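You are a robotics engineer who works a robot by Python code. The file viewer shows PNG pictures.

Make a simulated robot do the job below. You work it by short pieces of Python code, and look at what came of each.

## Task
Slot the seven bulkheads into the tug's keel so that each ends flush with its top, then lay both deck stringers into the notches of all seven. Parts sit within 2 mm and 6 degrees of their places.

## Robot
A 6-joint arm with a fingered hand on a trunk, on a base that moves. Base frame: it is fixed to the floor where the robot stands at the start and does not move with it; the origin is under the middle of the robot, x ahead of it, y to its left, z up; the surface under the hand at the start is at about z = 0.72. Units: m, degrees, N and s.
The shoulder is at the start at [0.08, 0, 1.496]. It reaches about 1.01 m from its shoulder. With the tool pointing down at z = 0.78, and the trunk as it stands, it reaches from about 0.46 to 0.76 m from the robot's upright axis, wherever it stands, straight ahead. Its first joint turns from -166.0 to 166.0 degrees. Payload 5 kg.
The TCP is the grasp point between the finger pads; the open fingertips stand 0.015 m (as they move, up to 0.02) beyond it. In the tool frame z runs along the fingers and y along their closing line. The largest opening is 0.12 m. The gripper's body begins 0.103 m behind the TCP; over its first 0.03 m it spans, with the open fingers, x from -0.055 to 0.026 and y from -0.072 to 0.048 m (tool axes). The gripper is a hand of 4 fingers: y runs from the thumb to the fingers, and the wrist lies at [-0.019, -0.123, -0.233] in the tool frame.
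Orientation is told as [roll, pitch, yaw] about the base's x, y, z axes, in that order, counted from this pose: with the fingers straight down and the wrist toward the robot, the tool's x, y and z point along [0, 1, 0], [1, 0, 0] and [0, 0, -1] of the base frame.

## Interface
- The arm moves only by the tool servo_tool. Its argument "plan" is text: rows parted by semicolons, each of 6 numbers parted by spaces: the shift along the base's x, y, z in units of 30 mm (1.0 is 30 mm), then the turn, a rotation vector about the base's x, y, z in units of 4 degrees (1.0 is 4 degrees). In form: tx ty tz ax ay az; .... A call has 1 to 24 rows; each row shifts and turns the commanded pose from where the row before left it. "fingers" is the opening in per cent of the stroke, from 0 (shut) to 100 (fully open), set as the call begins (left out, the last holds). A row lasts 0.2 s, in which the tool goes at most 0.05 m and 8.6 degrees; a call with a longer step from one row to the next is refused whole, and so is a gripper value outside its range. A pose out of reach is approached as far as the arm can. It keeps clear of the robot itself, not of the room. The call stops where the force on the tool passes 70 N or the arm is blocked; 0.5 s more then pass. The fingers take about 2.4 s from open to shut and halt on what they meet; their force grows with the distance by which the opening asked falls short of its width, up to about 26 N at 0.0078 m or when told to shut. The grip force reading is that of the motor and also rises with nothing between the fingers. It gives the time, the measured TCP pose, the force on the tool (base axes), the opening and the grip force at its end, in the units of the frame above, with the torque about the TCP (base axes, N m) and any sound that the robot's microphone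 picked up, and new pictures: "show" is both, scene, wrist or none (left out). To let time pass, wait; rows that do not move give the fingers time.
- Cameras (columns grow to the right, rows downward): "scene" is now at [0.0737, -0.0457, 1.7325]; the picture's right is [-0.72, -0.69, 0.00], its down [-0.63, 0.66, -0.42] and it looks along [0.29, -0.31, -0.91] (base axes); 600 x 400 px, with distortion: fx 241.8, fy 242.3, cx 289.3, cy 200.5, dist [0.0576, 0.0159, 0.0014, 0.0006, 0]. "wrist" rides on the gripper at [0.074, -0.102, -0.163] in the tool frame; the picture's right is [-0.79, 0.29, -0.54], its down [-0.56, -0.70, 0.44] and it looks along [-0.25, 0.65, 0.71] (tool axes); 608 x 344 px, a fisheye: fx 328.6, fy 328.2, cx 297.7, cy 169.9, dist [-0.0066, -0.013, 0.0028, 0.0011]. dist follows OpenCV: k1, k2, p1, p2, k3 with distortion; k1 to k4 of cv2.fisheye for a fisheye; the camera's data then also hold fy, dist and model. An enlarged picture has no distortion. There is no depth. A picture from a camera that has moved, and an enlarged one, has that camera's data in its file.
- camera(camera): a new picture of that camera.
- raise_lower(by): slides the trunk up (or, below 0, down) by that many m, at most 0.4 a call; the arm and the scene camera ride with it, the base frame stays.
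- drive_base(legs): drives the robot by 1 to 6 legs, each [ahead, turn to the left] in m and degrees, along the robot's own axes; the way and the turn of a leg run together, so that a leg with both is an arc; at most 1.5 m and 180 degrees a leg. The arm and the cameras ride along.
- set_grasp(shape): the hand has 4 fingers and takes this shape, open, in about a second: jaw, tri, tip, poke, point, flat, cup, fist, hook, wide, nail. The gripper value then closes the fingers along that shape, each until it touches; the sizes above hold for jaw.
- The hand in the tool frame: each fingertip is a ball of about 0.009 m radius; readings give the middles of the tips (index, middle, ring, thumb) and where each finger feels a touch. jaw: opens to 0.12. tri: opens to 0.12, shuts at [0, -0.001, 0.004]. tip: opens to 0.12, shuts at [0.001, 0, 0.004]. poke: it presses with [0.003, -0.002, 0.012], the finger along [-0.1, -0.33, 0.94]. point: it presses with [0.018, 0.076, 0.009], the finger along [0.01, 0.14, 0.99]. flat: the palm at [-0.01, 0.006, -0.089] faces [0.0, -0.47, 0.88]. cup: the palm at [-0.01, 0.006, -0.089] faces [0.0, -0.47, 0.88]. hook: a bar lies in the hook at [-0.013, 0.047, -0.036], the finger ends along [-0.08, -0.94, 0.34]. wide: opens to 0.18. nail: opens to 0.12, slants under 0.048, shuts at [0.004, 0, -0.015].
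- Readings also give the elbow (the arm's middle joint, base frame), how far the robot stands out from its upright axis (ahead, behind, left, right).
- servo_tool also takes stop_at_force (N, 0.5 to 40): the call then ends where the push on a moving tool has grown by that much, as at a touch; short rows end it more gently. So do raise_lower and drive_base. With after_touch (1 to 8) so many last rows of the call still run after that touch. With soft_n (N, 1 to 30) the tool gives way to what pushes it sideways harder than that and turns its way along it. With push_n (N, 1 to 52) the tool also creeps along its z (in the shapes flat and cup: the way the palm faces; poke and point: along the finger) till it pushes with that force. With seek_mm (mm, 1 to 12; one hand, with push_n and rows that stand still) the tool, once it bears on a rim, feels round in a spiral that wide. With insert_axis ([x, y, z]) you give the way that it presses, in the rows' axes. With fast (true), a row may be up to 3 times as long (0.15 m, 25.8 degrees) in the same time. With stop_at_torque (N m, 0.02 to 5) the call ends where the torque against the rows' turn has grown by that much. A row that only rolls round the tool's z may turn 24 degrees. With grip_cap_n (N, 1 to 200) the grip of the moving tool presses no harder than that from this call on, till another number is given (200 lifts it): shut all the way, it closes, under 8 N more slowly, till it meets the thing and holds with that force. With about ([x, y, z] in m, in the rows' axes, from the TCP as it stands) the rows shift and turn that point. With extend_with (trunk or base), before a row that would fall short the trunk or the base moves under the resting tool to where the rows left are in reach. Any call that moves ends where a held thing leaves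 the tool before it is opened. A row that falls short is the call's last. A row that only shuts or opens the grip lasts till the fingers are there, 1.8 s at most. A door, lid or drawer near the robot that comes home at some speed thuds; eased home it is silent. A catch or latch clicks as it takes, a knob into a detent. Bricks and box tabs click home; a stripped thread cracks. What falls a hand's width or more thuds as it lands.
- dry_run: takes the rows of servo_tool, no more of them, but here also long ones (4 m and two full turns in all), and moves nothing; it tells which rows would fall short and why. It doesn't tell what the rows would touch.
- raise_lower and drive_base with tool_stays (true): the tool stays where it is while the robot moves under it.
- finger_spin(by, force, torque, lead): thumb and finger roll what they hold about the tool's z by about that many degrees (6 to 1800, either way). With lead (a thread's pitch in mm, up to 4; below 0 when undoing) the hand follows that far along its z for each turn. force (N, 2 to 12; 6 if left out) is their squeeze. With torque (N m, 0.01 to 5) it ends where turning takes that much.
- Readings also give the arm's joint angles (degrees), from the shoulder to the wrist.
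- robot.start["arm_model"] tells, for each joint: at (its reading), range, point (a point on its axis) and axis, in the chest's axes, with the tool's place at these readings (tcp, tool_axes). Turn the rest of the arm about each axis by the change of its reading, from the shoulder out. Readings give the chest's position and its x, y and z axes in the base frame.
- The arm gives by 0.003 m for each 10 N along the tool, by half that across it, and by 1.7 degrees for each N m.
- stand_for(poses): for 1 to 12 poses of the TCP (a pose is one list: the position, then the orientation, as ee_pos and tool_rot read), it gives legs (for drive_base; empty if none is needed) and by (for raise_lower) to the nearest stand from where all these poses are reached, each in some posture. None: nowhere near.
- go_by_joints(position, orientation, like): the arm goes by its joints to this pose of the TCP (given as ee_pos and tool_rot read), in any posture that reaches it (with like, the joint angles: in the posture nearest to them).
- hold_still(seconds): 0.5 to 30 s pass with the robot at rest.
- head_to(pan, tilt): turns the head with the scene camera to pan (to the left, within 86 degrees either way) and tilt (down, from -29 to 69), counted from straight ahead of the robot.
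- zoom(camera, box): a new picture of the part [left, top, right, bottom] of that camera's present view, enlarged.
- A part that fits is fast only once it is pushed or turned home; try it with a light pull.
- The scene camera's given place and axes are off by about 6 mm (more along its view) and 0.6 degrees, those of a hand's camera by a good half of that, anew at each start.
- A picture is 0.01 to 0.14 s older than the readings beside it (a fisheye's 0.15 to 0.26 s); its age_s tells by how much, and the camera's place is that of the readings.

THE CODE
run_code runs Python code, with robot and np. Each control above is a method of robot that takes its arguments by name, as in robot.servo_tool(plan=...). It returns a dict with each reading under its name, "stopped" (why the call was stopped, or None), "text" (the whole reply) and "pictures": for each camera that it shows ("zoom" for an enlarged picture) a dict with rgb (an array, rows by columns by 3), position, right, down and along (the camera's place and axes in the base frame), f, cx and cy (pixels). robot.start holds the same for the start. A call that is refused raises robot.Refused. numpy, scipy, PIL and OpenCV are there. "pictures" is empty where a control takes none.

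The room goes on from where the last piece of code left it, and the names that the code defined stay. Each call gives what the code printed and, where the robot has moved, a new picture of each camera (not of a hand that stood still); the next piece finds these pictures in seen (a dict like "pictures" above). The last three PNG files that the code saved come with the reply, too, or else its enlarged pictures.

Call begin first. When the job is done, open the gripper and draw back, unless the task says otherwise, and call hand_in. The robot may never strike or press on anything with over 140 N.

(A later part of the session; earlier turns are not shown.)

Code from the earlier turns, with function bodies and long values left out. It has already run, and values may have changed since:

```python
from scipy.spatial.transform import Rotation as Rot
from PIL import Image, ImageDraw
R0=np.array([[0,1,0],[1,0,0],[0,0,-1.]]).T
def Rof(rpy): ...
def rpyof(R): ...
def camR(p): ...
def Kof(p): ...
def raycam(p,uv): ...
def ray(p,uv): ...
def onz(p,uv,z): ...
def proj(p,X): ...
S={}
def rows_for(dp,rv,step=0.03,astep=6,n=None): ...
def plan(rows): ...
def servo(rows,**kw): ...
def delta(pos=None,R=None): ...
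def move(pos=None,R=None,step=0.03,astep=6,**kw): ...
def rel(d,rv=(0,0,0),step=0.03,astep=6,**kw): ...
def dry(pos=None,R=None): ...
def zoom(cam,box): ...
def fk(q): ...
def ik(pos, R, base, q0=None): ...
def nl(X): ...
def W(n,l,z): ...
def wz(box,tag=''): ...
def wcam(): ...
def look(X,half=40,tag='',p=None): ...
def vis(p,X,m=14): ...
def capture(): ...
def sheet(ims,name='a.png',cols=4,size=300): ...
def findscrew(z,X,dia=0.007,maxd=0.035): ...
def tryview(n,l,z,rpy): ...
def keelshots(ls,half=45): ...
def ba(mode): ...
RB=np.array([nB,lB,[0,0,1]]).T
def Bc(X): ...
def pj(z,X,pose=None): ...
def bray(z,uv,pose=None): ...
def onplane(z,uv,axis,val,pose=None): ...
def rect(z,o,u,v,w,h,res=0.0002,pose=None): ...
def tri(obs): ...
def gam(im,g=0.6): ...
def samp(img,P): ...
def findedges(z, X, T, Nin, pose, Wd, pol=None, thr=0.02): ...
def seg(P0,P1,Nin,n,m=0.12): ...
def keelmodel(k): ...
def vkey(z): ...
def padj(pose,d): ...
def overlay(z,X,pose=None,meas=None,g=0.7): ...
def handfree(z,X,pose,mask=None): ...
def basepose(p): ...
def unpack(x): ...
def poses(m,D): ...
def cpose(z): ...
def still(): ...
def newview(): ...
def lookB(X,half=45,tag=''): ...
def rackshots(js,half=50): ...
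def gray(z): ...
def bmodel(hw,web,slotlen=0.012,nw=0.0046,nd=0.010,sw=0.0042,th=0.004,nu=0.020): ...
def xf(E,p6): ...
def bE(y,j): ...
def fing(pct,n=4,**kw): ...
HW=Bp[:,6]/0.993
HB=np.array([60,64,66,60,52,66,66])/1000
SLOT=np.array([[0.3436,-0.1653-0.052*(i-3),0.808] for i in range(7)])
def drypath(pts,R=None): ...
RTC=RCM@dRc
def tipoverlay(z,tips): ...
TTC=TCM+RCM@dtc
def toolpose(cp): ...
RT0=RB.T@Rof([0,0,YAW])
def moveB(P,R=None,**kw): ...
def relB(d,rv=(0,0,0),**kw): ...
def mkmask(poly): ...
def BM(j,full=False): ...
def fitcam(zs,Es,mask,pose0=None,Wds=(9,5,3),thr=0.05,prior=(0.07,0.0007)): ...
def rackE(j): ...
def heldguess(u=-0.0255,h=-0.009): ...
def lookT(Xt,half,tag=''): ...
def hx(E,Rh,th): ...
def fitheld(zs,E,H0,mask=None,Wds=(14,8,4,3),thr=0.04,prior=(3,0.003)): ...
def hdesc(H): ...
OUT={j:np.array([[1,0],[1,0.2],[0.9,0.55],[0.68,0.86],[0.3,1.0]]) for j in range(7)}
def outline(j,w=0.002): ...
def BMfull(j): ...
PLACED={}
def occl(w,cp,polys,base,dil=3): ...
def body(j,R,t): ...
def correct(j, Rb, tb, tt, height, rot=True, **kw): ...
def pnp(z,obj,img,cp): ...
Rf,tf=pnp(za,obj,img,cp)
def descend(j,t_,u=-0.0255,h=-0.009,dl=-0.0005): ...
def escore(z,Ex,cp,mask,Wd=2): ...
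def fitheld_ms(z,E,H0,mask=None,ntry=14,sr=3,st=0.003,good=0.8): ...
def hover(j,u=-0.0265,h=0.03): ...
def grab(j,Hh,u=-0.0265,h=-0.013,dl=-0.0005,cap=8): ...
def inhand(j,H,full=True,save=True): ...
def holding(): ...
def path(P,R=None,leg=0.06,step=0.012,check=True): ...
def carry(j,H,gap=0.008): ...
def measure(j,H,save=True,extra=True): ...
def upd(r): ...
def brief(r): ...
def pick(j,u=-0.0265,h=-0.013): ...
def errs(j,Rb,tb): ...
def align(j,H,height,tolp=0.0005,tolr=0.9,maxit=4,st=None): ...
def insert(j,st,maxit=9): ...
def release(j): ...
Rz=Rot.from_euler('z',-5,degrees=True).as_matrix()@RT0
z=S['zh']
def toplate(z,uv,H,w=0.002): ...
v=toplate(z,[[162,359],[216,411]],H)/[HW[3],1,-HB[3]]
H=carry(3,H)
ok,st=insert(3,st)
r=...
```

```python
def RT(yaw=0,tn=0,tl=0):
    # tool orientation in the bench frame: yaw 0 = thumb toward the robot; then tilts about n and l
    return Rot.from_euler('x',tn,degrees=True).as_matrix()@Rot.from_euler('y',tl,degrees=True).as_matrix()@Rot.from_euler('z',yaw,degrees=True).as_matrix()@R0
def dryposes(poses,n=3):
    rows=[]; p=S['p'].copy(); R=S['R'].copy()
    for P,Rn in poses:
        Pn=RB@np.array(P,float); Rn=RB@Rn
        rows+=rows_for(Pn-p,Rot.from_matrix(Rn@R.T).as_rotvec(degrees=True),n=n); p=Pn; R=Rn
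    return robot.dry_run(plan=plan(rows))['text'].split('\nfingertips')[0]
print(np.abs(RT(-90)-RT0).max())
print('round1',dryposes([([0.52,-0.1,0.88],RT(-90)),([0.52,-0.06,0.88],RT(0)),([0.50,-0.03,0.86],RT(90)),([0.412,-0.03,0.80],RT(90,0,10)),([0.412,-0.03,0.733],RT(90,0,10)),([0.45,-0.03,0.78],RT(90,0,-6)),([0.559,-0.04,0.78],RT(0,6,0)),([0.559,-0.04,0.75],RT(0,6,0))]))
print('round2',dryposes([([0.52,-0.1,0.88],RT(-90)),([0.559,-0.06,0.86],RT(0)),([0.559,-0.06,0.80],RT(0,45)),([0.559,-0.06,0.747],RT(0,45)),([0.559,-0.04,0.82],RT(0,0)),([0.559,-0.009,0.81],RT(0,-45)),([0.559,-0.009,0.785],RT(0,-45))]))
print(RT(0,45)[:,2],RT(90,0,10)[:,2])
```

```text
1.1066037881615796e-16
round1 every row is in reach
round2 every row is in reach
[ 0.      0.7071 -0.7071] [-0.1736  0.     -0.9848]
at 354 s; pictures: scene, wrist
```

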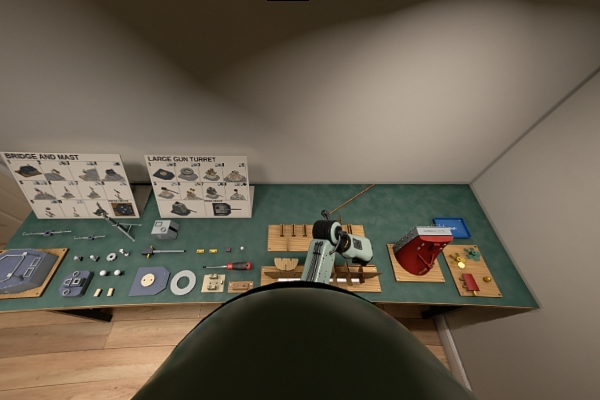

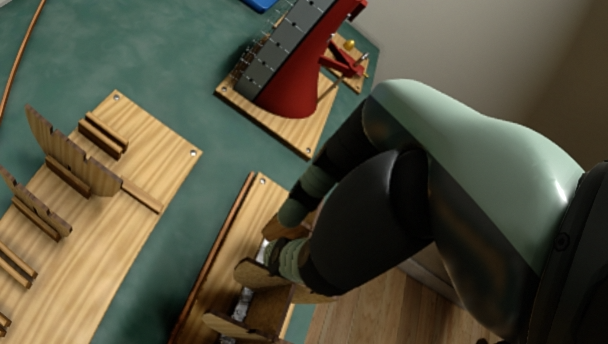

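```python
moveB([0.52,-0.1,0.88],RT(-90)); 
moveB([0.52,-0.02,0.85],RT(-90)); newview(); ra=lookB([0.559,-0.035,0.738],55)
moveB([0.52,-0.06,0.85],RT(0)); newview(); rb_=lookB([0.559,-0.035,0.738],55)
moveB([0.50,-0.03,0.86],RT(90)); fing(100,n=8)
moveB([0.412,-0.03,0.80],RT(90,0,10)); newview(); print(brief(S['r']),S['r']['fingertips'])
rc=lookB([0.405,-0.03,0.73],70)
```

```text
t=374.3 B=[410.4 -31.9 802. ] rot=[10.0, -0.3, 80.7] F=[0.3, -0.3, -0.8] M=[-0.03, -0.01, 0.0] w=0.1131 gf=0.1 [[-0.0003, 0.0673, 0.0039], [-0.0111, -0.0042, -0.0549], [-0.0333, -0.0091, -0.0662], [-0.0001, -0.07, 0.0013]]
at 376 s; pictures: scene, wrist, 697_zoom.png, 701_zoom.png, 707_zoom.png
```

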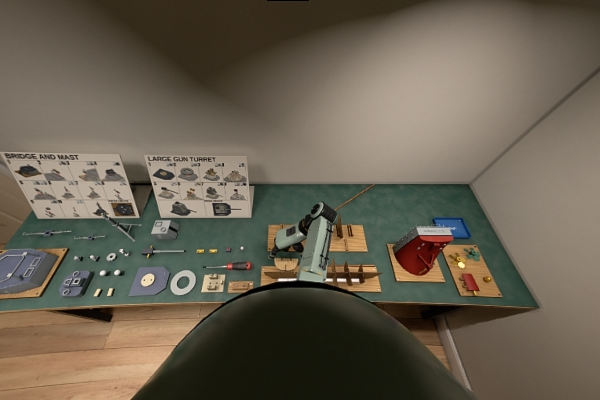

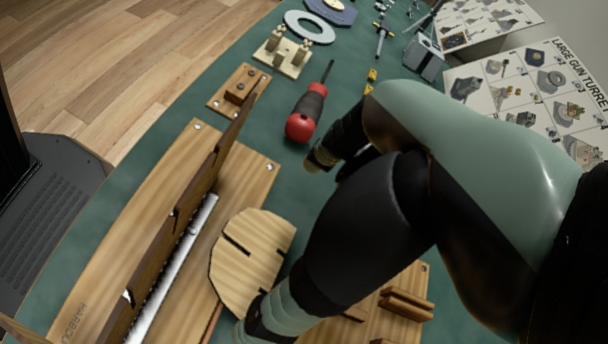

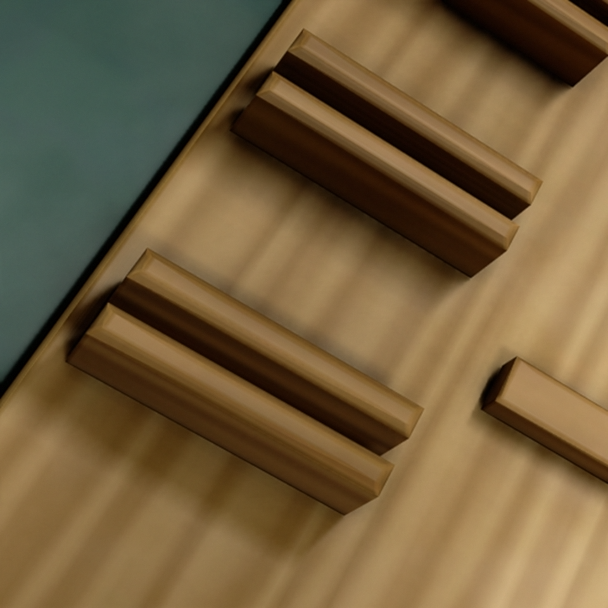

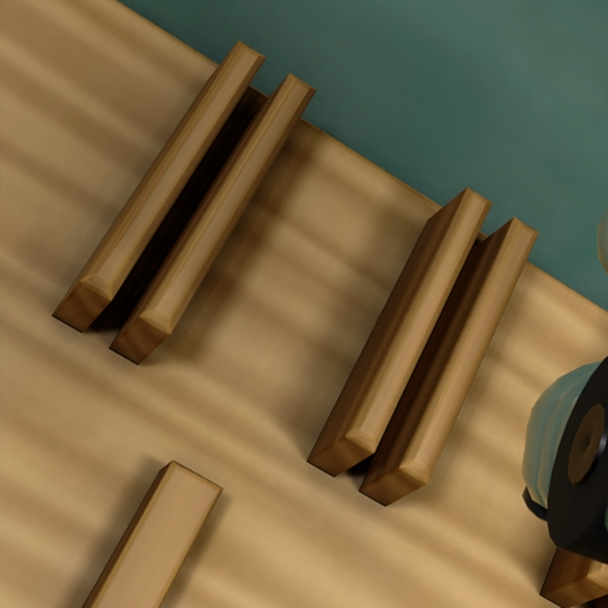

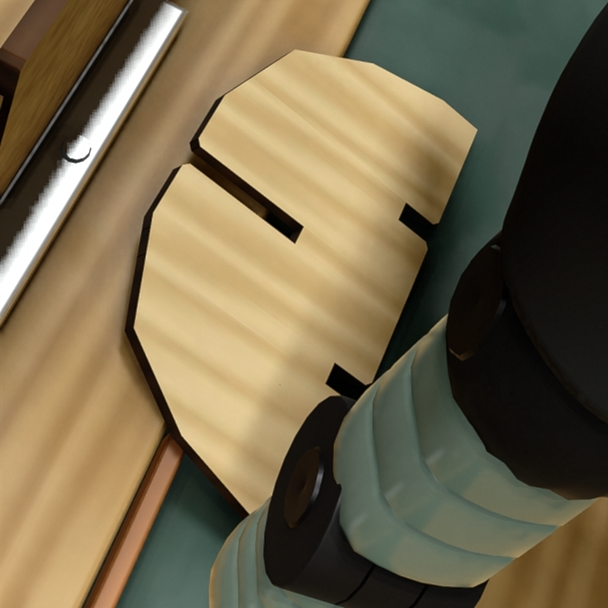

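```python
for name,a_,b_ in [('L rail near-left top',[377,497],[74,292]),('L rail near-right top',[394,465],[110,299]),('R rail near-right top',[423,408],[170,334]),('L far-left bottom',[67,362],None),('L near-left bottom',[344,514],[52,317]),('R far right top',[148,248],[315,90]),('L far right top',[107,302],[266,56])]:
    if b_ is None: print(name,onplane(ra,a_,2,0.7275)); continue
    print(name,*tri([bray(ra,a_),bray(rb_,b_)]))
print(onplane(rb_,[[52,317],[82,332],[109,349],[139,364]],2,0.7275))
MWIDE=mkmask([[288,160],[300,125],[365,80],[400,72],[608,150],[608,344],[225,344],[235,305],[285,262],[310,215],[325,190]])
def BMface(j):
    E=BMfull(j); return E[E[:,1]>0]
# plate frame: x=u, y=upper-face normal, z=toward its top edge
Rp=Rf.copy(); tp=tf-Rf[:,1]*0.002; print(np.linalg.det(Rp))
p=newview(); rc=lookB([0.405,-0.03,0.73],70); Rt,tt=toolpose(cpose(rc))
Hp,q=fitheld_ms(rc,BMface(0),(Rt.T@Rp,Rt.T@(tp-tt)),MWIDE); print(q); print(Rt@Hp[0],tt+Rt@Hp[1],tp,tt)
Image.fromarray(overlay(rc,hx(BMface(0),*Hp)[:,:3],(RTC,TTC),g=1)).save('a.png')
print('stringer',onplane(rc,[[165,436],[183,449],[85,603],[110,607]],2,0.726))
```

```text
L rail near-left top [ 0.5301 -0.0015  0.742 ] [np.float64(0.31559748318629427), np.float64(0.31559748318628483)]
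L rail near-right top [ 0.5308 -0.0068  0.7451] [np.float64(0.4523952539625114), np.float64(0.45239525396259506)]
R rail near-right top [ 0.5309 -0.0183  0.7448] [np.float64(0.5364230856240952), np.float64(0.5364230856241022)]
L far-left bottom [[ 0.5864 -0.0002  0.7275]]
L near-left bottom [ 0.5308 -0.0013  0.7261] [np.float64(0.5352301449483079), np.float64(0.5352301449483563)]
R far right top [ 0.5868 -0.0181  0.7451] [np.float64(0.4644210848779117), np.float64(0.46442108487789946)]
L far right top [ 0.5871 -0.0068  0.7453] [np.float64(0.5153928463296501), np.float64(0.5153928463297514)]
[[ 0.5305 -0.0017  0.7275]
 [ 0.5308 -0.0074  0.7275]
 [ 0.5306 -0.0129  0.7275]
 [ 0.5309 -0.0187  0.7275]]
1.0000000000000007
(65, 80)
[[ 0.0461  0.2986  0.9533]
 [ 0.9989 -0.0036 -0.0472]
 [-0.0106  0.9544 -0.2984]] [ 0.4292 -0.0299  0.7224] [ 0.4303 -0.0293  0.7215] [ 0.4096 -0.0319  0.8018]
stringer [[ 0.3947 -0.0731  0.726 ]
 [ 0.3989 -0.0738  0.726 ]
 [ 0.3946 -0.103   0.726 ]
 [ 0.3989 -0.102   0.726 ]]
at 380 s; pictures: scene, wrist, a.png
```

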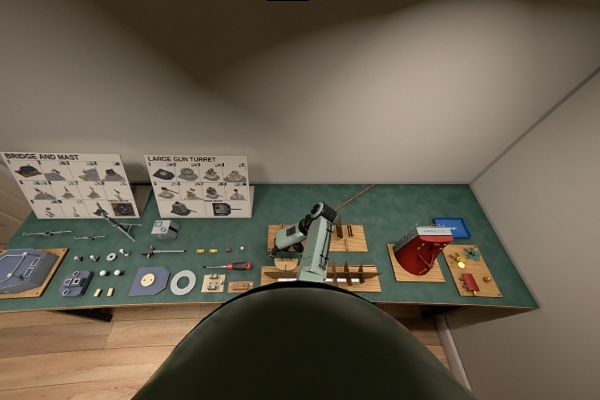

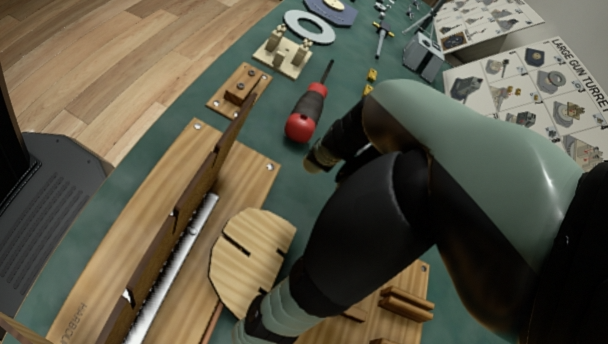

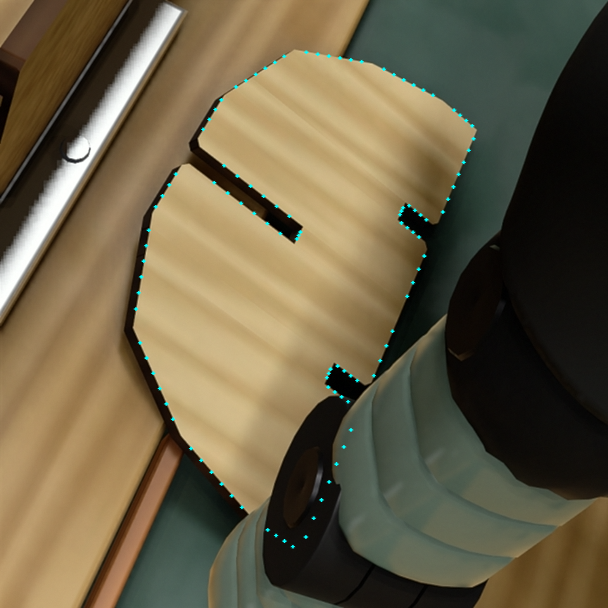

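```python
r=fing(92,n=4); r=still(); tips=np.array(r['fingertips']); print(tips[[0,3]],r['grip_width'])
Rpl=Rt@Hp[0]; tpl=tt+Rt@Hp[1]
mid=(tips[0]+tips[3])/2; ax=tips[0]-tips[3]; ax/=np.linalg.norm(ax)
Rg=RT(90,0,10); want=Rpl[:,0]*[1,1,0]; want/=np.linalg.norm(want)
cur=Rg@ax; rv=np.cross(cur,want); Rg=Rot.from_rotvec(rv).as_matrix()@Rg; print(np.degrees(rv))
C=tpl+Rpl[:,2]*-0.019; C[2]=0.729
Pg=C-Rg@mid; print(C,Pg)
moveB(Pg+[0,0,0.02],Rg,step=0.012); newview()
z=lookB([0.405,-0.03,0.73],85); Rt,tt=toolpose(cpose(z))
Hp,q=fitheld_ms(z,BMface(0),(Rt.T@Rpl,Rt.T@(tpl-tt)),MWIDE); tips=np.array(S['r']['fingertips'])
print(q,'tips in plate frame',(tips[[0,3]]-Hp[1])@Hp[0]*1000,'bench',tips[[0,3]]@Rt.T+tt)
Image.fromarray(overlay(z,hx(BMface(0),*Hp)[:,:3],(RTC,TTC),g=0.9)).save('a.png')
```

```text
[[ 0.0008  0.0639  0.0049]
 [ 0.0003 -0.0652  0.0042]] 0.1121
[ 0.2671 -0.0123 -2.9122]
[ 0.4111 -0.029   0.729 ] [ 0.4125 -0.0284  0.7334]
(56, 66) tips in plate frame [[ 63.6796  19.1093 -25.9331]
 [-65.4114  17.3904 -25.611 ]] bench [[ 0.4135  0.0355  0.7477]
 [ 0.4073 -0.0934  0.7474]]
at 385 s; pictures: scene, wrist, a.png
```

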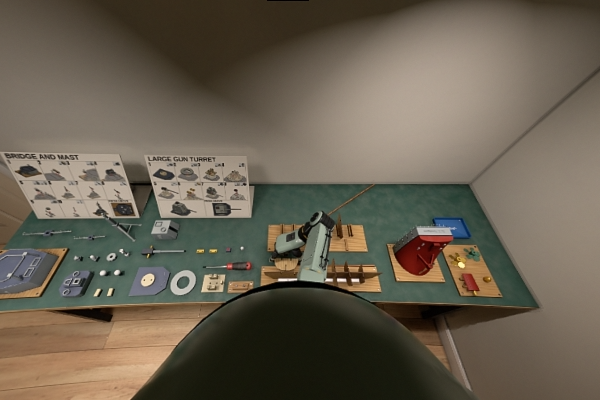

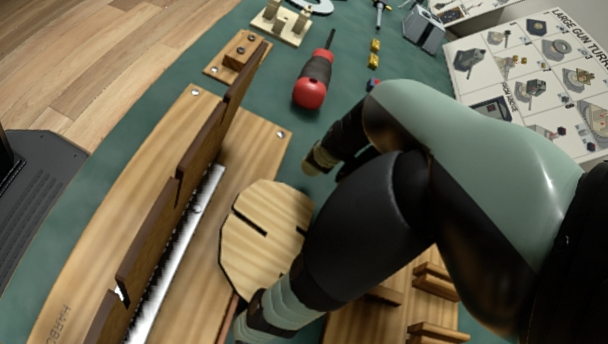

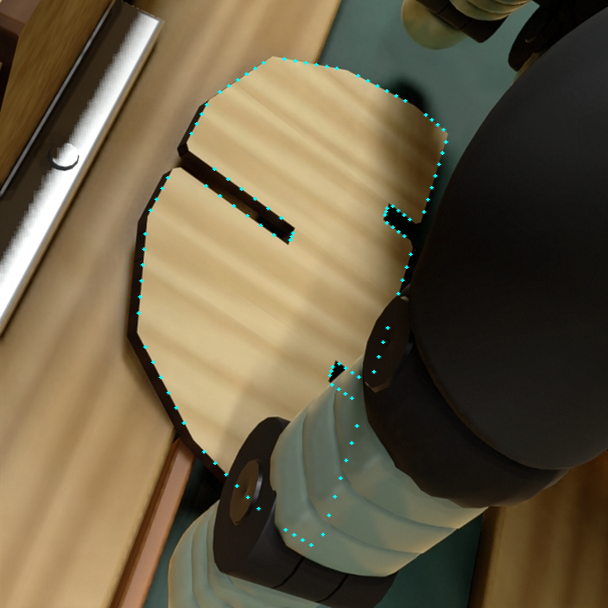

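```python
relB([0.0012,0,-0.012],step=0.006)
r=relB([0,0,-0.010],step=0.002,stop_at_force=2); print(brief(r),r.get('touch'))
r=still(); print(brief(r),r.get('mean force'),r.get('touch'),r['fingertips'])
```

```text
!! 387.5 stopped in row 5: the force on the tool changed by as much as was asked; the commanded pos {}
t=387.5 B=[415.3 -30.3 733. ] rot=[10.2, -0.3, 77.1] F=[0.6, 0.9, 1.0] M=[-0.07, 0.0, 0.0] w=0.1121 gf=0.1 [None, None, None, [-0.0013, -0.0663, 0.0123]]
t=388.0 B=[415.3 -30.3 733. ] rot=[10.2, -0.3, 77.1] F=[-0.1, 1.0, 1.2] M=[-0.04, -0.03, 0.03] w=0.1121 gf=0.1 [0.13, 0.1, 1.44] [None, None, None, [-0.0008, -0.0663, 0.0114]] [[0.0008, 0.0639, 0.0049], [-0.0112, -0.0034, -0.0565], [-0.0333, -0.0091, -0.0662], [-0.0003, -0.0661, 0.0031]]
at 388 s; pictures: scene, wrist
```

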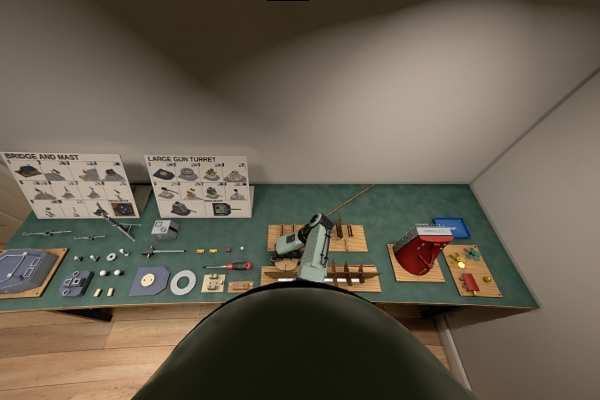

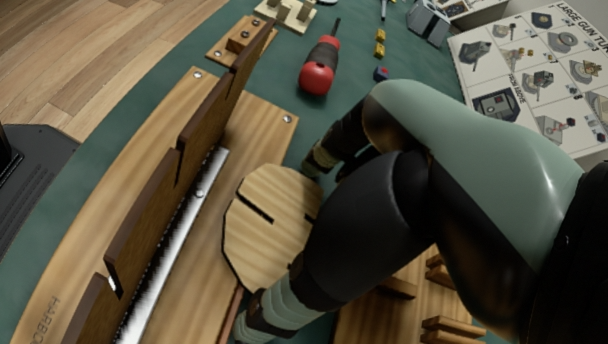

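```python
r=fing(60,n=6,grip_cap_n=6); print(brief(r),r.get('touch'),r['fingertips'])
def edgeview(Hp,half=85,mask=None,centre=(0,0,-0.03)):
    newview(); z=lookT(Hp[1]+Hp[0]@np.array(centre),half)
    Hp,q=fitheld_ms(z,BMface(0),Hp,MWIDE2 if mask is None else mask,good=0.7); tips=np.array(S['r']['fingertips']); Rt,tt=toolpose(cpose(z))
    print(S['r']['clock'],q,'tips in plate frame',((tips[[0,3]]-Hp[1])@Hp[0]*1000).round(1).tolist(),'touch',[t is not None for t in S['r'].get('touch',[])],'gf',S['r']['gripper_force'],'F',S['r']['mean force'])
    print('   plate origin',(tt+Rt@Hp[1]).round(4),'u',(Rt@Hp[0])[:,0].round(3),'v',(Rt@Hp[0])[:,2].round(3))
    Image.fromarray(overlay(z,hx(BMface(0),*Hp)[:,:3],(RTC,TTC),g=0.9)).save('a.png')
    return Hp,Rt,tt
MWIDE2=mkmask([[280,170],[300,125],[365,80],[400,72],[608,150],[608,344],[232,344],[238,295],[285,252],[310,215],[318,195]])
newview(); Rt,tt=toolpose(cpose(S['w']))
Hp,Rt,tt=edgeview((Rt.T@Rpl,Rt.T@(tpl-tt)))
```

```text
t=389.7 B=[414.5 -29.5 732.8] rot=[10.1, -0.1, 77.2] F=[-1.8, 0.0, 4.4] M=[-0.09, 0.0, 0.03] w=0.0918 gf=6.0 [[-0.0023, 0.0491, 0.0054], None, None, [-0.0033, -0.0556, 0.0062]] [[0.0004, 0.0543, 0.0047], [-0.0113, -0.0047, -0.0656], [-0.0326, -0.0069, -0.0737], [-0.0003, -0.0581, 0.0041]]
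390.7 (40, 44) tips in plate frame [[55.9, 1.9, -20.8], [-56.5, 1.8, -20.3]] touch [True, False, False, True] gf 5.6 F [-0.54, -0.17, 2.77]
   plate origin [ 0.4318 -0.0313  0.7214] u [ 0.049  0.999 -0.006] v [ 0.962 -0.049 -0.269]
at 391 s; pictures: scene, wrist, a.png
```

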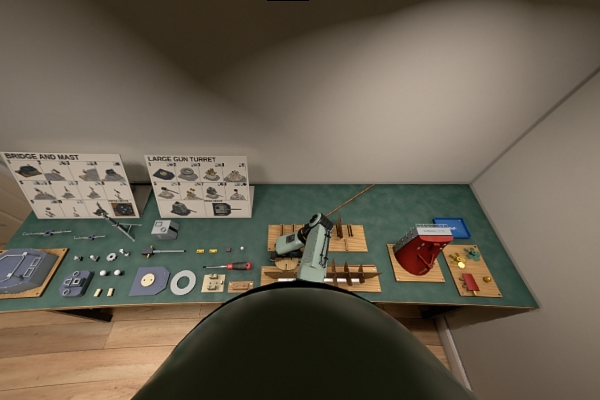

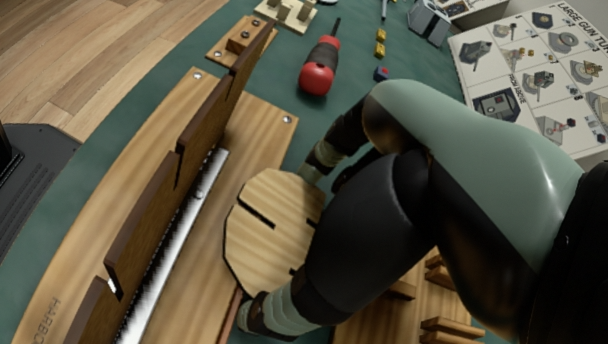

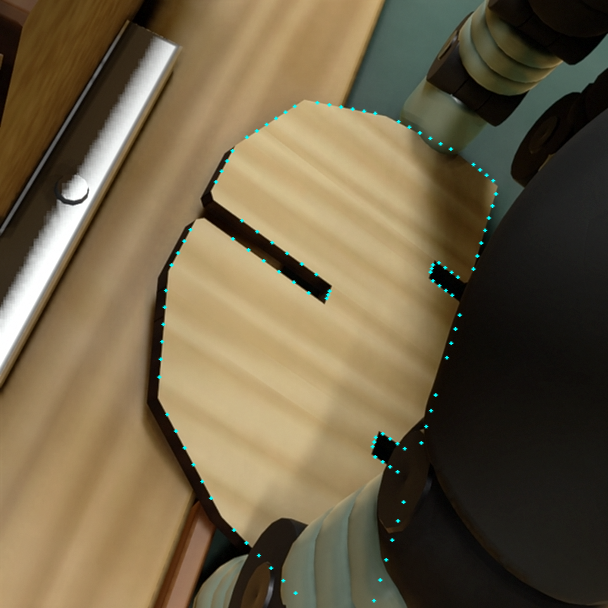

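```python
print(tri([bray(ra,[517,357]),bray(rb_,[222,486])]),tri([bray(ra,[495,399]),bray(rb_,[173,461])]))
r=relB([0,0,0.012],step=0.003); print(brief(r))
Hp,Rt,tt=edgeview(Hp)
```

```text
(array([ 0.5166, -0.0403,  0.7345]), [np.float64(0.5520987721661268), np.float64(0.5520987721660362)]) (array([ 0.5166, -0.031 ,  0.7335]), [np.float64(0.4948629958898051), np.float64(0.4948629958897719)])
t=392.0 B=[414.9 -29.2 744.8] rot=[10.2, -0.2, 77.1] F=[-0.2, 0.0, 0.0] M=[0.01, 0.0, 0.0] w=0.0919 gf=6.3
392.5 (40, 44) tips in plate frame [[55.5, 1.9, -21.0], [-56.9, 2.2, -20.6]] touch [True, False, False, True] gf 5.5 F [-0.14, -0.19, 0.12]
   plate origin [ 0.4321 -0.031   0.7341] u [0.051 0.999 0.001] v [ 0.967 -0.049 -0.251]
at 392 s; pictures: scene, wrist, a.png
```

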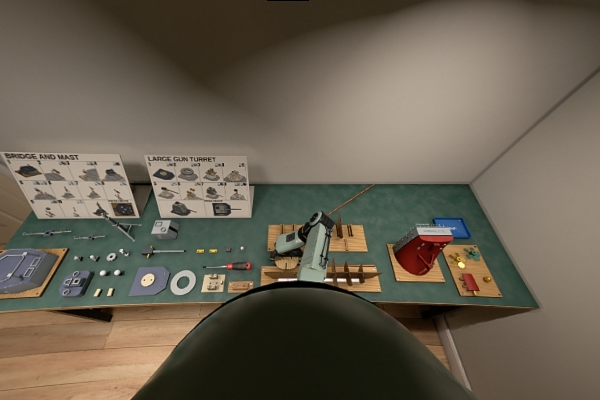

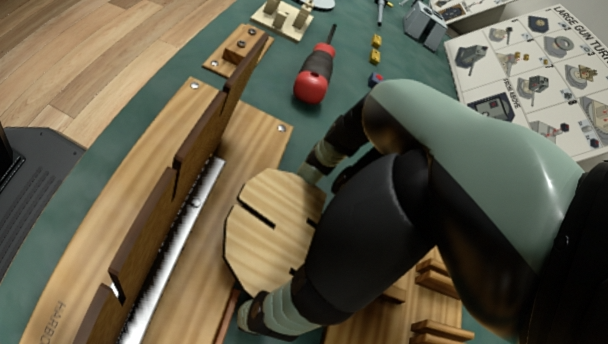

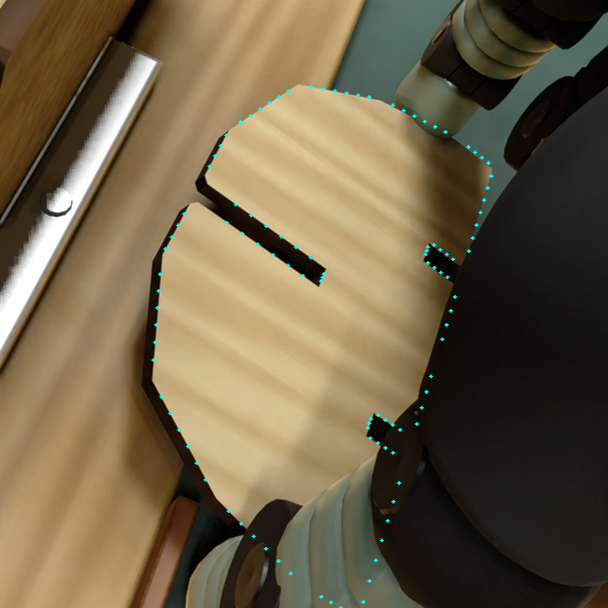

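```python
Rflat=np.array([[1,0,0],[0,0,1],[0,-1,0]],float).T   # u=+n, face normal up, top toward -l
print(np.linalg.det(Rflat))
Pflat=np.array([0.5588,-0.068,0.7475])
def handfor(Rb,tb,H): 
    R=Rb@H[0].T; return tb-R@H[1],R
P1,R1=handfor(Rflat,Pflat+[0,0,0.018],Hp); print(P1,rpyof(R1))
c=Bc(S['p']); path([c[0],c[1],0.775],step=0.008)
Rmid=Rot.from_euler('z',87,degrees=True).as_matrix()@R1
path([0.49,-0.035,0.777],Rmid,step=0.01)
path([0.52,-0.04,0.775],Rot.from_euler('z',45,degrees=True).as_matrix()@R1,step=0.01)
path(P1,R1,step=0.01)
Hp,Rt,tt=edgeview(Hp)
```

```text
1.0
[ 0.56   -0.0469  0.7719] [-4.356  -0.1525 -0.1349]
404.4 (37, 44) tips in plate frame [[55.9, 2.0, -21.4], [-56.2, 3.0, -21.5]] touch [True, False, False, True] gf 6.0 F [0.38, 0.33, -0.26]
   plate origin [ 0.557  -0.0663  0.766 ] u [ 1.    -0.007 -0.009] v [-0.007 -1.    -0.013]
at 404 s; pictures: scene, wrist, a.png
```

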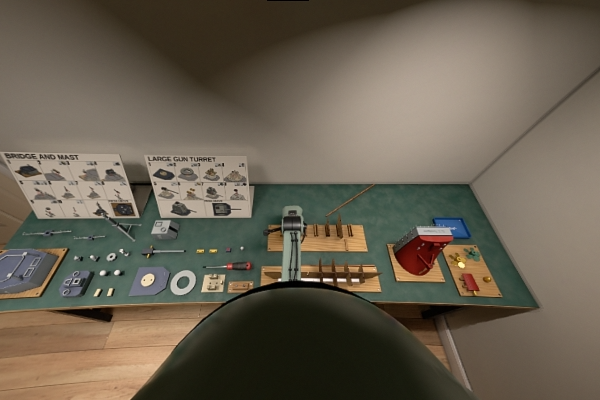

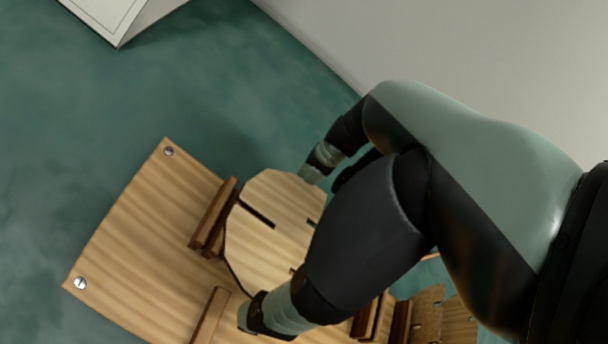

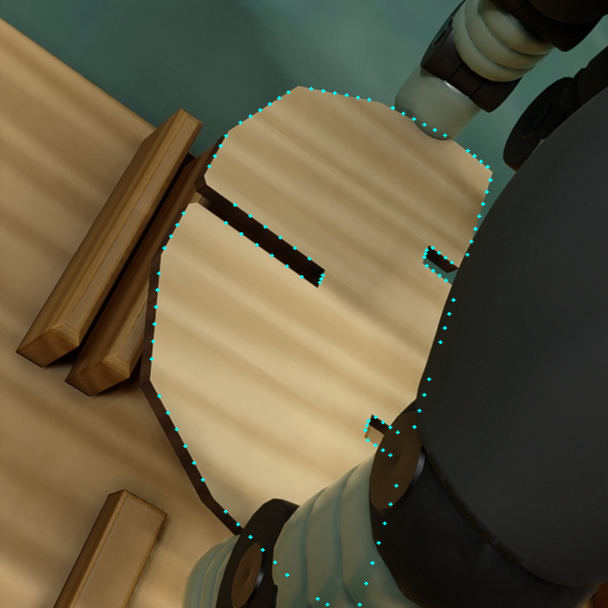

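```python
relB([0.0015,-0.001,-0.012],step=0.006)
r=relB([0,0,-0.009],step=0.002,stop_at_force=2); print(brief(r))
Hp,Rt,tt=edgeview(Hp)
Rpl=Rt@Hp[0]; tpl=tt+Rt@Hp[1]
if abs(tpl[2]-0.7475)<0.0025:
    r=fing(95,n=5); r=relB([0,0,0.03],step=0.008,stop_at_force=3); print(brief(r))
    newview(); Rt,tt=toolpose(cpose(S['w']))
    Hp,Rt,tt=edgeview((Rt.T@Rpl,Rt.T@(tpl-tt)),mask=MWIDE); Rpl=Rt@Hp[0]; tpl=tt+Rt@Hp[1]
```

```text
!! 406.8 stopped in row 5: the force on the tool changed by as much as was asked; the commanded pos {}
t=406.8 B=[561.2 -46.7 753.8] rot=[-3.9, 0.0, -9.8] F=[-0.5, 0.0, 0.3] M=[0.04, -0.04, 0.04] w=0.0925 gf=6.1
407.3 (37, 44) tips in plate frame [[55.8, 0.9, -22.0], [-56.8, 3.1, -22.0]] touch [True, False, False, True] gf 6.0 F [-0.56, 0.07, 0.2]
   plate origin [ 0.5591 -0.0674  0.7491] u [ 1.    -0.004  0.001] v [-0.004 -1.    -0.003]
t=411.2 B=[560.7 -46.1 784.8] rot=[-3.9, 0.0, -9.8] F=[-0.3, 0.0, -1.5] M=[-0.01, 0.02, 0.01] w=0.1103 gf=0.0
412.2 (79, 86) tips in plate frame [[66.3, 31.1, -21.5], [-65.9, 33.0, -21.7]] touch [] gf 0.1 F [0.09, -0.1, 0.03]
   plate origin [ 0.5592 -0.0673  0.7493] u [ 1.    -0.006 -0.   ] v [-0.006 -1.    -0.002]
at 412 s; pictures: scene, wrist, a.png
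```

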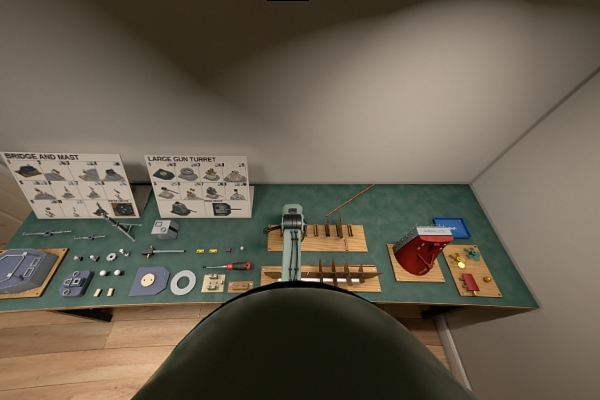

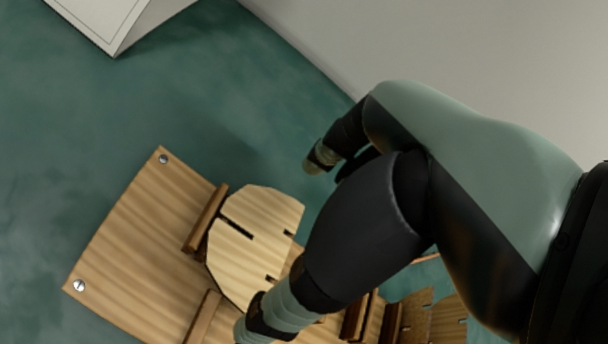

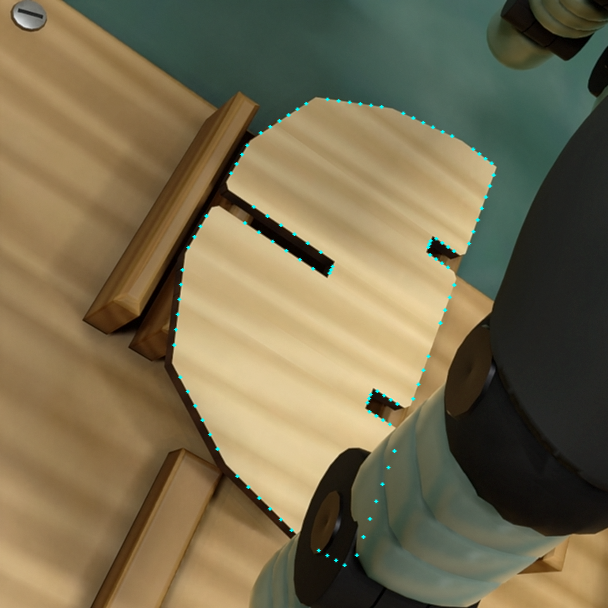

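```python
FLAT=(Rpl.copy(),tpl.copy())
moveB([0.55,-0.06,0.86],RT(0)); moveB([0.53,-0.15,0.87],RT(-90))
r=upd(robot.set_grasp(shape='tri')); r=fing(17,n=10)
H=pick(5,u=-0.029)
H=carry(5,H)
st=align(5,H,HB[5]+0.004)
```

```text
hover 5 (65, 71) (array([-0.13,  0.18,  0.28]), array([ 28.97,   1.7 , -30.75])) plate at [ 0.9 -0.3  0.4]
t=426.9 B=[ 529.9 -271.6  779.8] rot=[0.2, 0.1, -100.1] F=[1.4, 0.4, 0.0] M=[-0.02, -0.01, 0.0] w=0.0187 gf=0.1
t=429.4 B=[ 529.7 -271.6  779.8] rot=[0.3, 0.1, -100.1] F=[-0.9, -0.8, -0.1] M=[0.01, -0.03, 0.0] w=0.0001 gf=7.8 [[0.0118, 0.0, 0.0051], [-0.0101, 0.0004, 0.0042], None, [0.0, -0.0031, 0.0025]]
t=430.5 B=[ 530.9 -270.2  798.2] rot=[0.3, 0.1, -100.1] F=[0.2, 0.0, 0.3] M=[0.02, 0.02, -0.05] w=0.0001 gf=8.2
431.0 (71, 90) (array([-0.49,  1.33,  1.28]), array([28.31,  2.25, 13.15])) gf 7.8 touch [True, True, False, True]
every row is in reach
439.6 (63, 91) (array([1.93, 1.27, 3.06]), array([28.32,  2.56, 13.28])) gf 8.0 touch [True, True, False, True]
held (63, 90) (array([1.91, 1.28, 3.07]), array([28.36,  2.53, 13.22])) keel 85 0.21 d [-0.5  0.1  0. ] F [0.11, -0.31, -0.13]
  rot [-0.02 -0.05  0.29] top [-0.13  0.5  73.45] web [-0.09  0.49 33.45] bottom [-0.07  0.48  7.45]
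held (57, 90) (array([2.4 , 1.81, 3.26]), array([28.46,  2.52, 12.75])) keel 82 0.23 d [-0.3 -0.5  0.3] F [-0.17, -0.16, 0.18]
  rot [0.52 0.52 0.04] top [-0.04 -0.99 69.61] web [-0.4  -0.62 29.62] bottom [-0.64 -0.38  3.62]
at 445 s; pictures: scene, wrist, a.png
```

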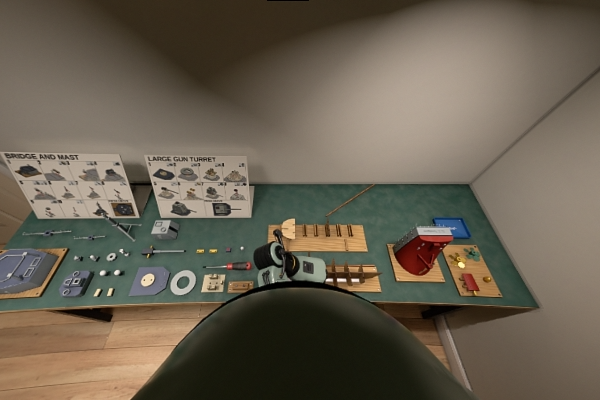

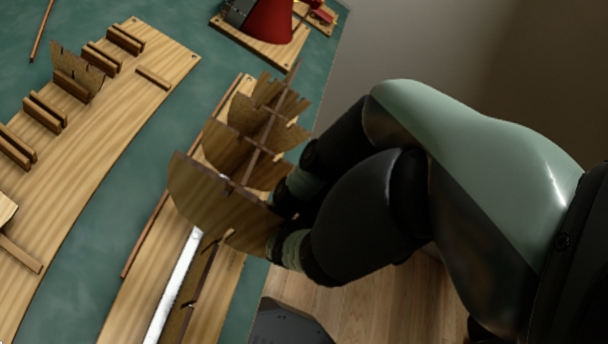

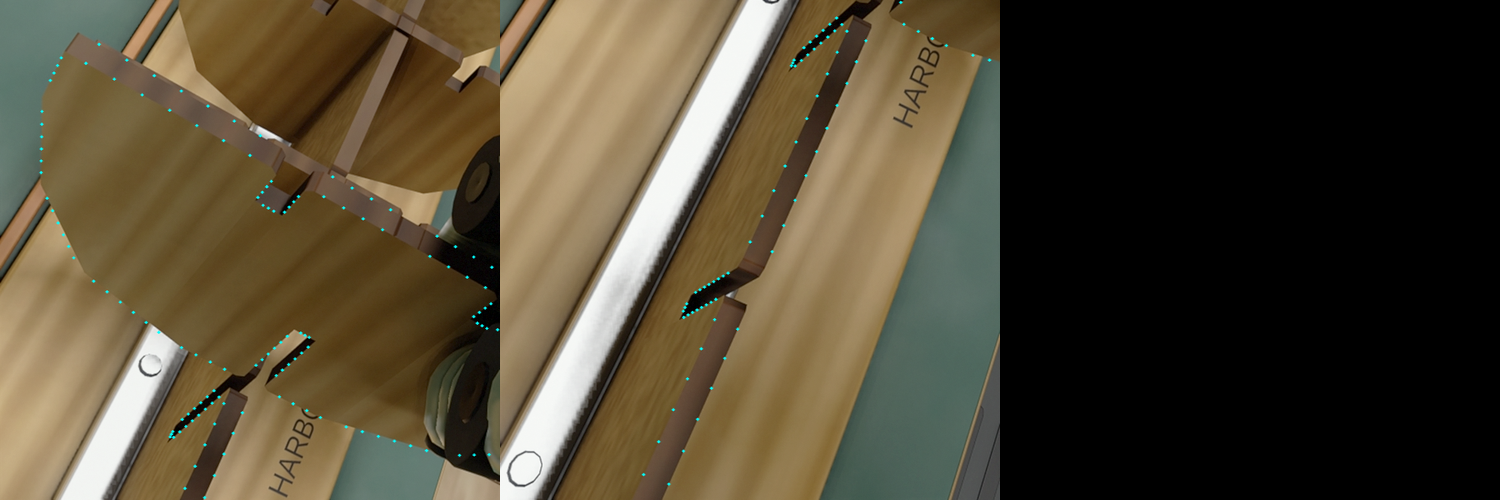

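```python
ok,st=insert(5,st)
```

```text
t=447.4 B=[ 315.8 -112.3  841. ] rot=[1.8, -2.3, -103.1] F=[-0.3, -1.1, -1.0] M=[-0.01, 0.02, -0.03] w=0.0004 gf=8.4
held (54, 90) (array([2.38, 1.76, 3.29]), array([28.47,  2.5 , 12.71])) keel 47 0.13 d [-0.7 -0.2  0.2] F [-0.04, -0.08, -0.45]
  rot [0.02 0.02 0.02] top [ 0.36  1.94 44.08] web [0.34 1.96 4.08] bottom [  0.33   1.96 -21.92]
t=449.7 B=[ 316.  -115.2  821.9] rot=[1.8, -2.3, -103.1] F=[0.0, 0.4, -0.5] M=[0.02, 0.01, 0.01] w=0.0004 gf=7.2
held (58, 89) (array([2.51, 1.49, 3.33]), array([28.06,  2.73, 13.5 ])) keel 30 0.11 d [-1.1  0.7  0.4] F [-0.01, -0.38, -0.02]
  rot [ 0.15 -0.25  0.09] top [-0.28  0.07 26.46] web [ -0.11   0.17 -13.54] bottom [  0.01   0.24 -39.54]
t=451.7 B=[ 316.8 -114.5  805.2] rot=[1.8, -2.3, -103.1] F=[-0.4, 0.4, -0.5] M=[0.01, 0.03, -0.01] w=0.0009 gf=8.0
held (51, 87) (array([2.43, 1.24, 4.24]), array([27.22,  3.8 , 15.86])) keel 30 0.06 d [-0.9 -0.3  0.3] F [-0.3, 0.23, -0.1]
  rot [ 0.02 -0.51  1.03] top [-0.79  0.77 11.24] web [ -0.43   0.78 -28.75] bottom [ -0.2    0.79 -54.75]
t=453.9 B=[ 317.4 -115.5  795.2] rot=[1.7, -2.4, -103.5] F=[-0.5, 0.4, 5.4] M=[0.0, -0.02, 0.02] w=0.0001 gf=7.9
held (47, 86) (array([2.13, 0.64, 4.5 ]), array([26.85,  3.31, 16.24])) keel 34 0.06 d [-0.6  0.5  0.1] F [-0.86, 0.24, 5.36]
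  rot [-0.36 -1.08  0.79] top [-0.66  0.32  1.1 ] web [  0.1    0.07 -38.89] bottom [  0.59  -0.09 -64.88]
check
at 454 s; pictures: scene, wrist, a.png
```

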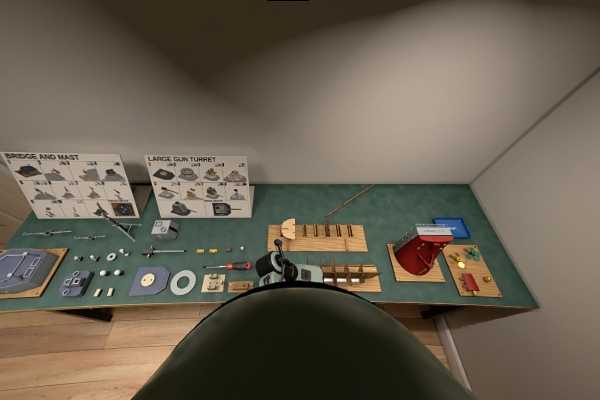

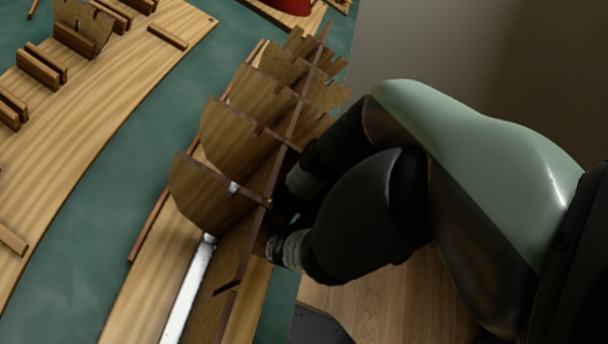

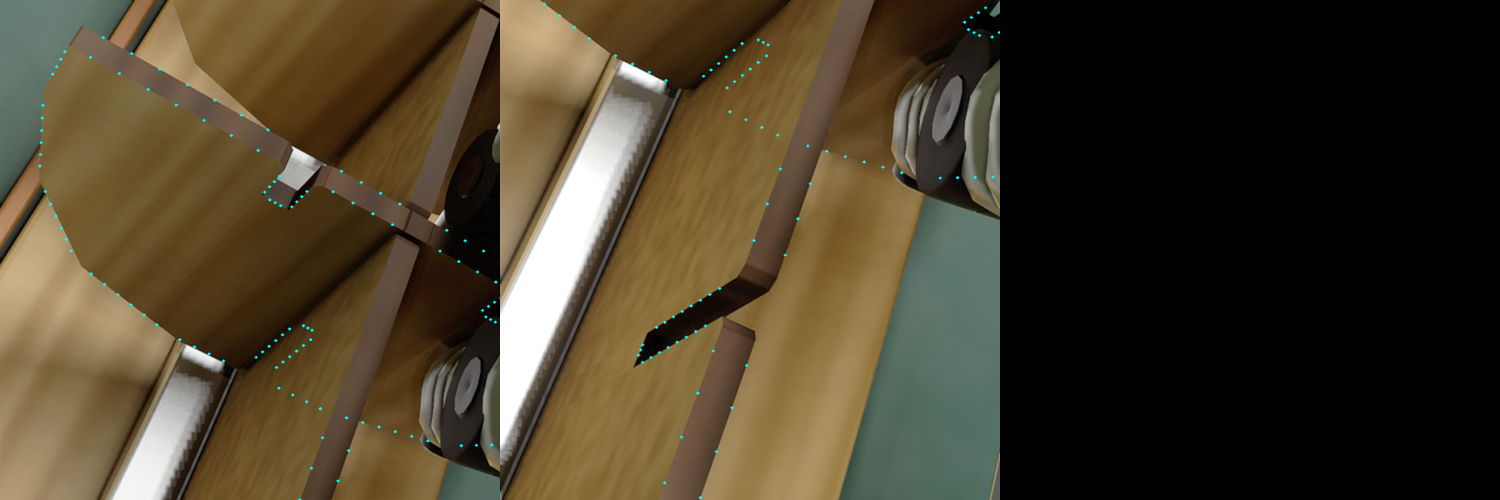

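```python
release(5)
moveB([0.50,-0.217,0.87],RT0)
r=upd(robot.set_grasp(shape='tip')); r=fing(17,n=10)
Hh=hover(4,u=-0.0185)
relB([0,0,0],[0,0,-5]); 
_=grab(4,Hh,u=-0.0185,h=-0.013)
H=(Rz.T,Rz.T@np.array([0.0185,0,0.013]))
r=relB([0,0,0.024],step=0.005,stop_at_force=7); print(brief(r))
H=inhand(4,H)
```

```text
t=459.7 B=[ 314.2 -114.2  830.6] rot=[1.8, -2.3, -103.6] F=[-1.1, -0.1, 0.7] M=[0.02, -0.01, 0.01] w=0.017 gf=0.0
hover 4 (50, 60) (array([-0.17,  0.11,  0.07]), array([ 19.18,  -0.42, -27.85])) plate at [0.6 0.7 0.5]
t=472.9 B=[ 541.3 -218.7  765.7] rot=[0.1, 0.4, -104.7] F=[-0.4, -0.2, -0.1] M=[0.02, -0.01, 0.0] w=0.0195 gf=0.1
t=475.0 B=[ 541.3 -218.8  766.1] rot=[0.1, 0.4, -104.7] F=[1.0, -0.7, 0.1] M=[-0.03, 0.0, -0.02] w=0.0001 gf=8.1 [[0.0024, 0.0019, 0.0046], None, None, [0.0015, -0.0015, 0.0042]]
t=476.4 B=[ 541.1 -218.3  790.2] rot=[0.2, 0.4, -104.7] F=[0.2, -1.1, 0.2] M=[0.01, -0.02, -0.01] w=0.0001 gf=8.1
476.9 (62, 81) (array([3.72, 1.38, 7.45]), array([18.34,  1.66, 13.33])) gf 8.0 touch [True, False, False, True]
at 477 s; pictures: scene, wrist, a.png
```

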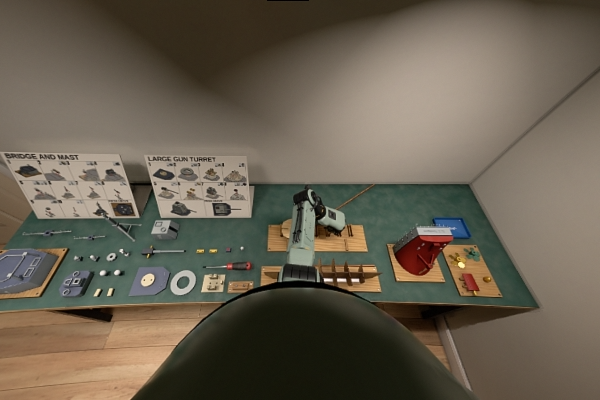

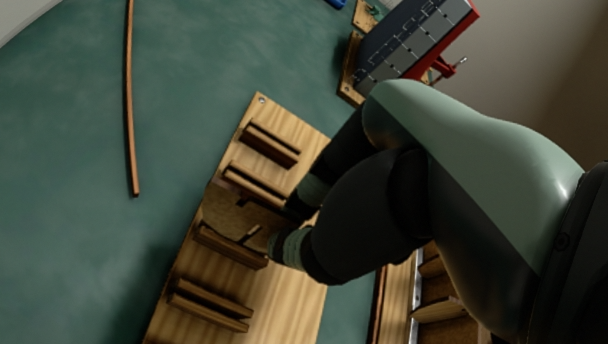

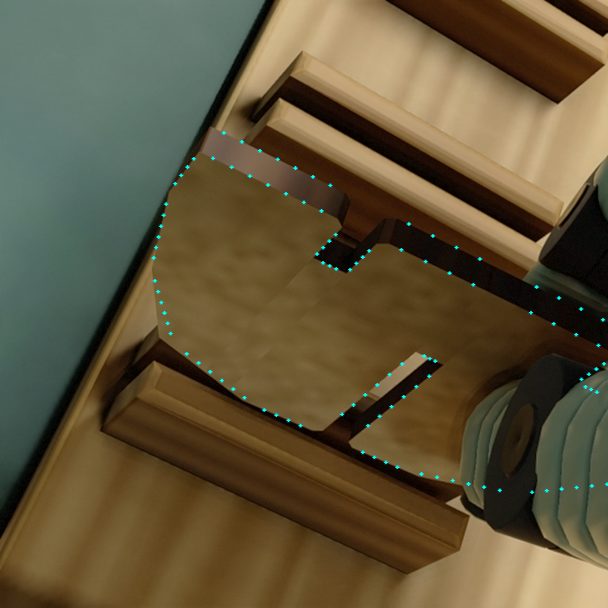

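```python
z=S['zh']; v=toplate(z,[[159,329],[235,396]],H)/[HW[4],1,-HB[4]]; print(v)
OUT[4]=np.array([[1,0],[1,0.2],[0.9,0.55],[v[0,0],0.86],[max(v[1,0],0.3),1.0]])
H=carry(4,H)
st=align(4,H,HB[4]+0.004)
```

```text
[[0.7511 0.002  0.8179]
 [0.3839 0.002  0.9939]]
would fall short: row 6, 7, 8, 9 (row 6: joint 5 at its end (1 is at the shoulder); short by 0.029 m and 0.0 degrees; the last pose is in reach with the trunk moved by 0.05 m; with extend_with the robot looks for a place from which the rows are in reach)
486.9 (66, 79) (array([3.68, 1.24, 7.24]), array([18.54,  1.7 , 13.52])) gf 8.6 touch [True, False, False, True]
  !! 488.0  {'out of reach, approached as far as the arm can': 'row 4 (row 4: joint 5 at its end (1 is at the shoulder); short by 0.012 m and 0.0 degrees)'}
  !! 488.9  {'out of reach, approached as far as the arm can': 'row 2 (row 2: joint 5 at its end (1 is at the shoulder); short by 0.012 m and 0.0 degrees)'}
  !! 490.6  {'out of reach, approached as far as the arm can': 'row 6 (row 6: joint 5 at its end (1 is at the shoulder); short by 0.007 m and 0.0 degrees)'}
held (62, 79) (array([3.74, 1.25, 7.31]), array([18.55,  1.69, 13.54])) keel 58 0.17 d [-1.1  0.2  0.8] F [0.02, 0.15, -0.03]
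  rot [ 0.21 -0.44  0.39] top [21.48 -1.74 64.24] web [21.63 -1.66 44.24] bottom [21.88 -1.54 12.24]
held (57, 81) (array([2.86, 1.56, 7.14]), array([18.57,  2.72, 12.91])) keel 62 0.23 d [-0.4 -0.2  0.9] F [0.22, -0.04, 0.06]
  rot [-0.69 -0.17  0.16] top [ 0.3  -1.06 54.46] web [ 0.36 -1.3  34.46] bottom [ 0.45 -1.69  2.47]
  !! 493.3  {'out of reach, approached as far as the arm can': 'row 1 (row 1: joint 5 at its end (1 is at the shoulder); short by 0.004 m and 1.0 degrees)'}
held (60, 81) (array([2.92, 1.56, 7.19]), array([18.58,  2.77, 13.01])) keel 65 0.23 d [-0.4 -0.1  1.1] F [-0.03, -0.19, -0.18]
  rot [-0.61 -0.13  0.22] top [ 0.4  -0.93 54.76] web [ 0.45 -1.14 34.76] bottom [ 0.52 -1.48  2.76]
held (60, 81) (array([2.86, 1.52, 7.18]), array([18.59,  2.84, 13.11])) keel 59 0.22 d [-0.5  0.1  0.7] F [0.33, -0.03, -0.16]
  rot [-0.24 -0.21 -0.27] top [ 0.23 -0.07 55.44] web [ 0.31 -0.16 35.44] bottom [ 0.42 -0.29  3.44]
at 495 s; pictures: scene, wrist, a.png
```

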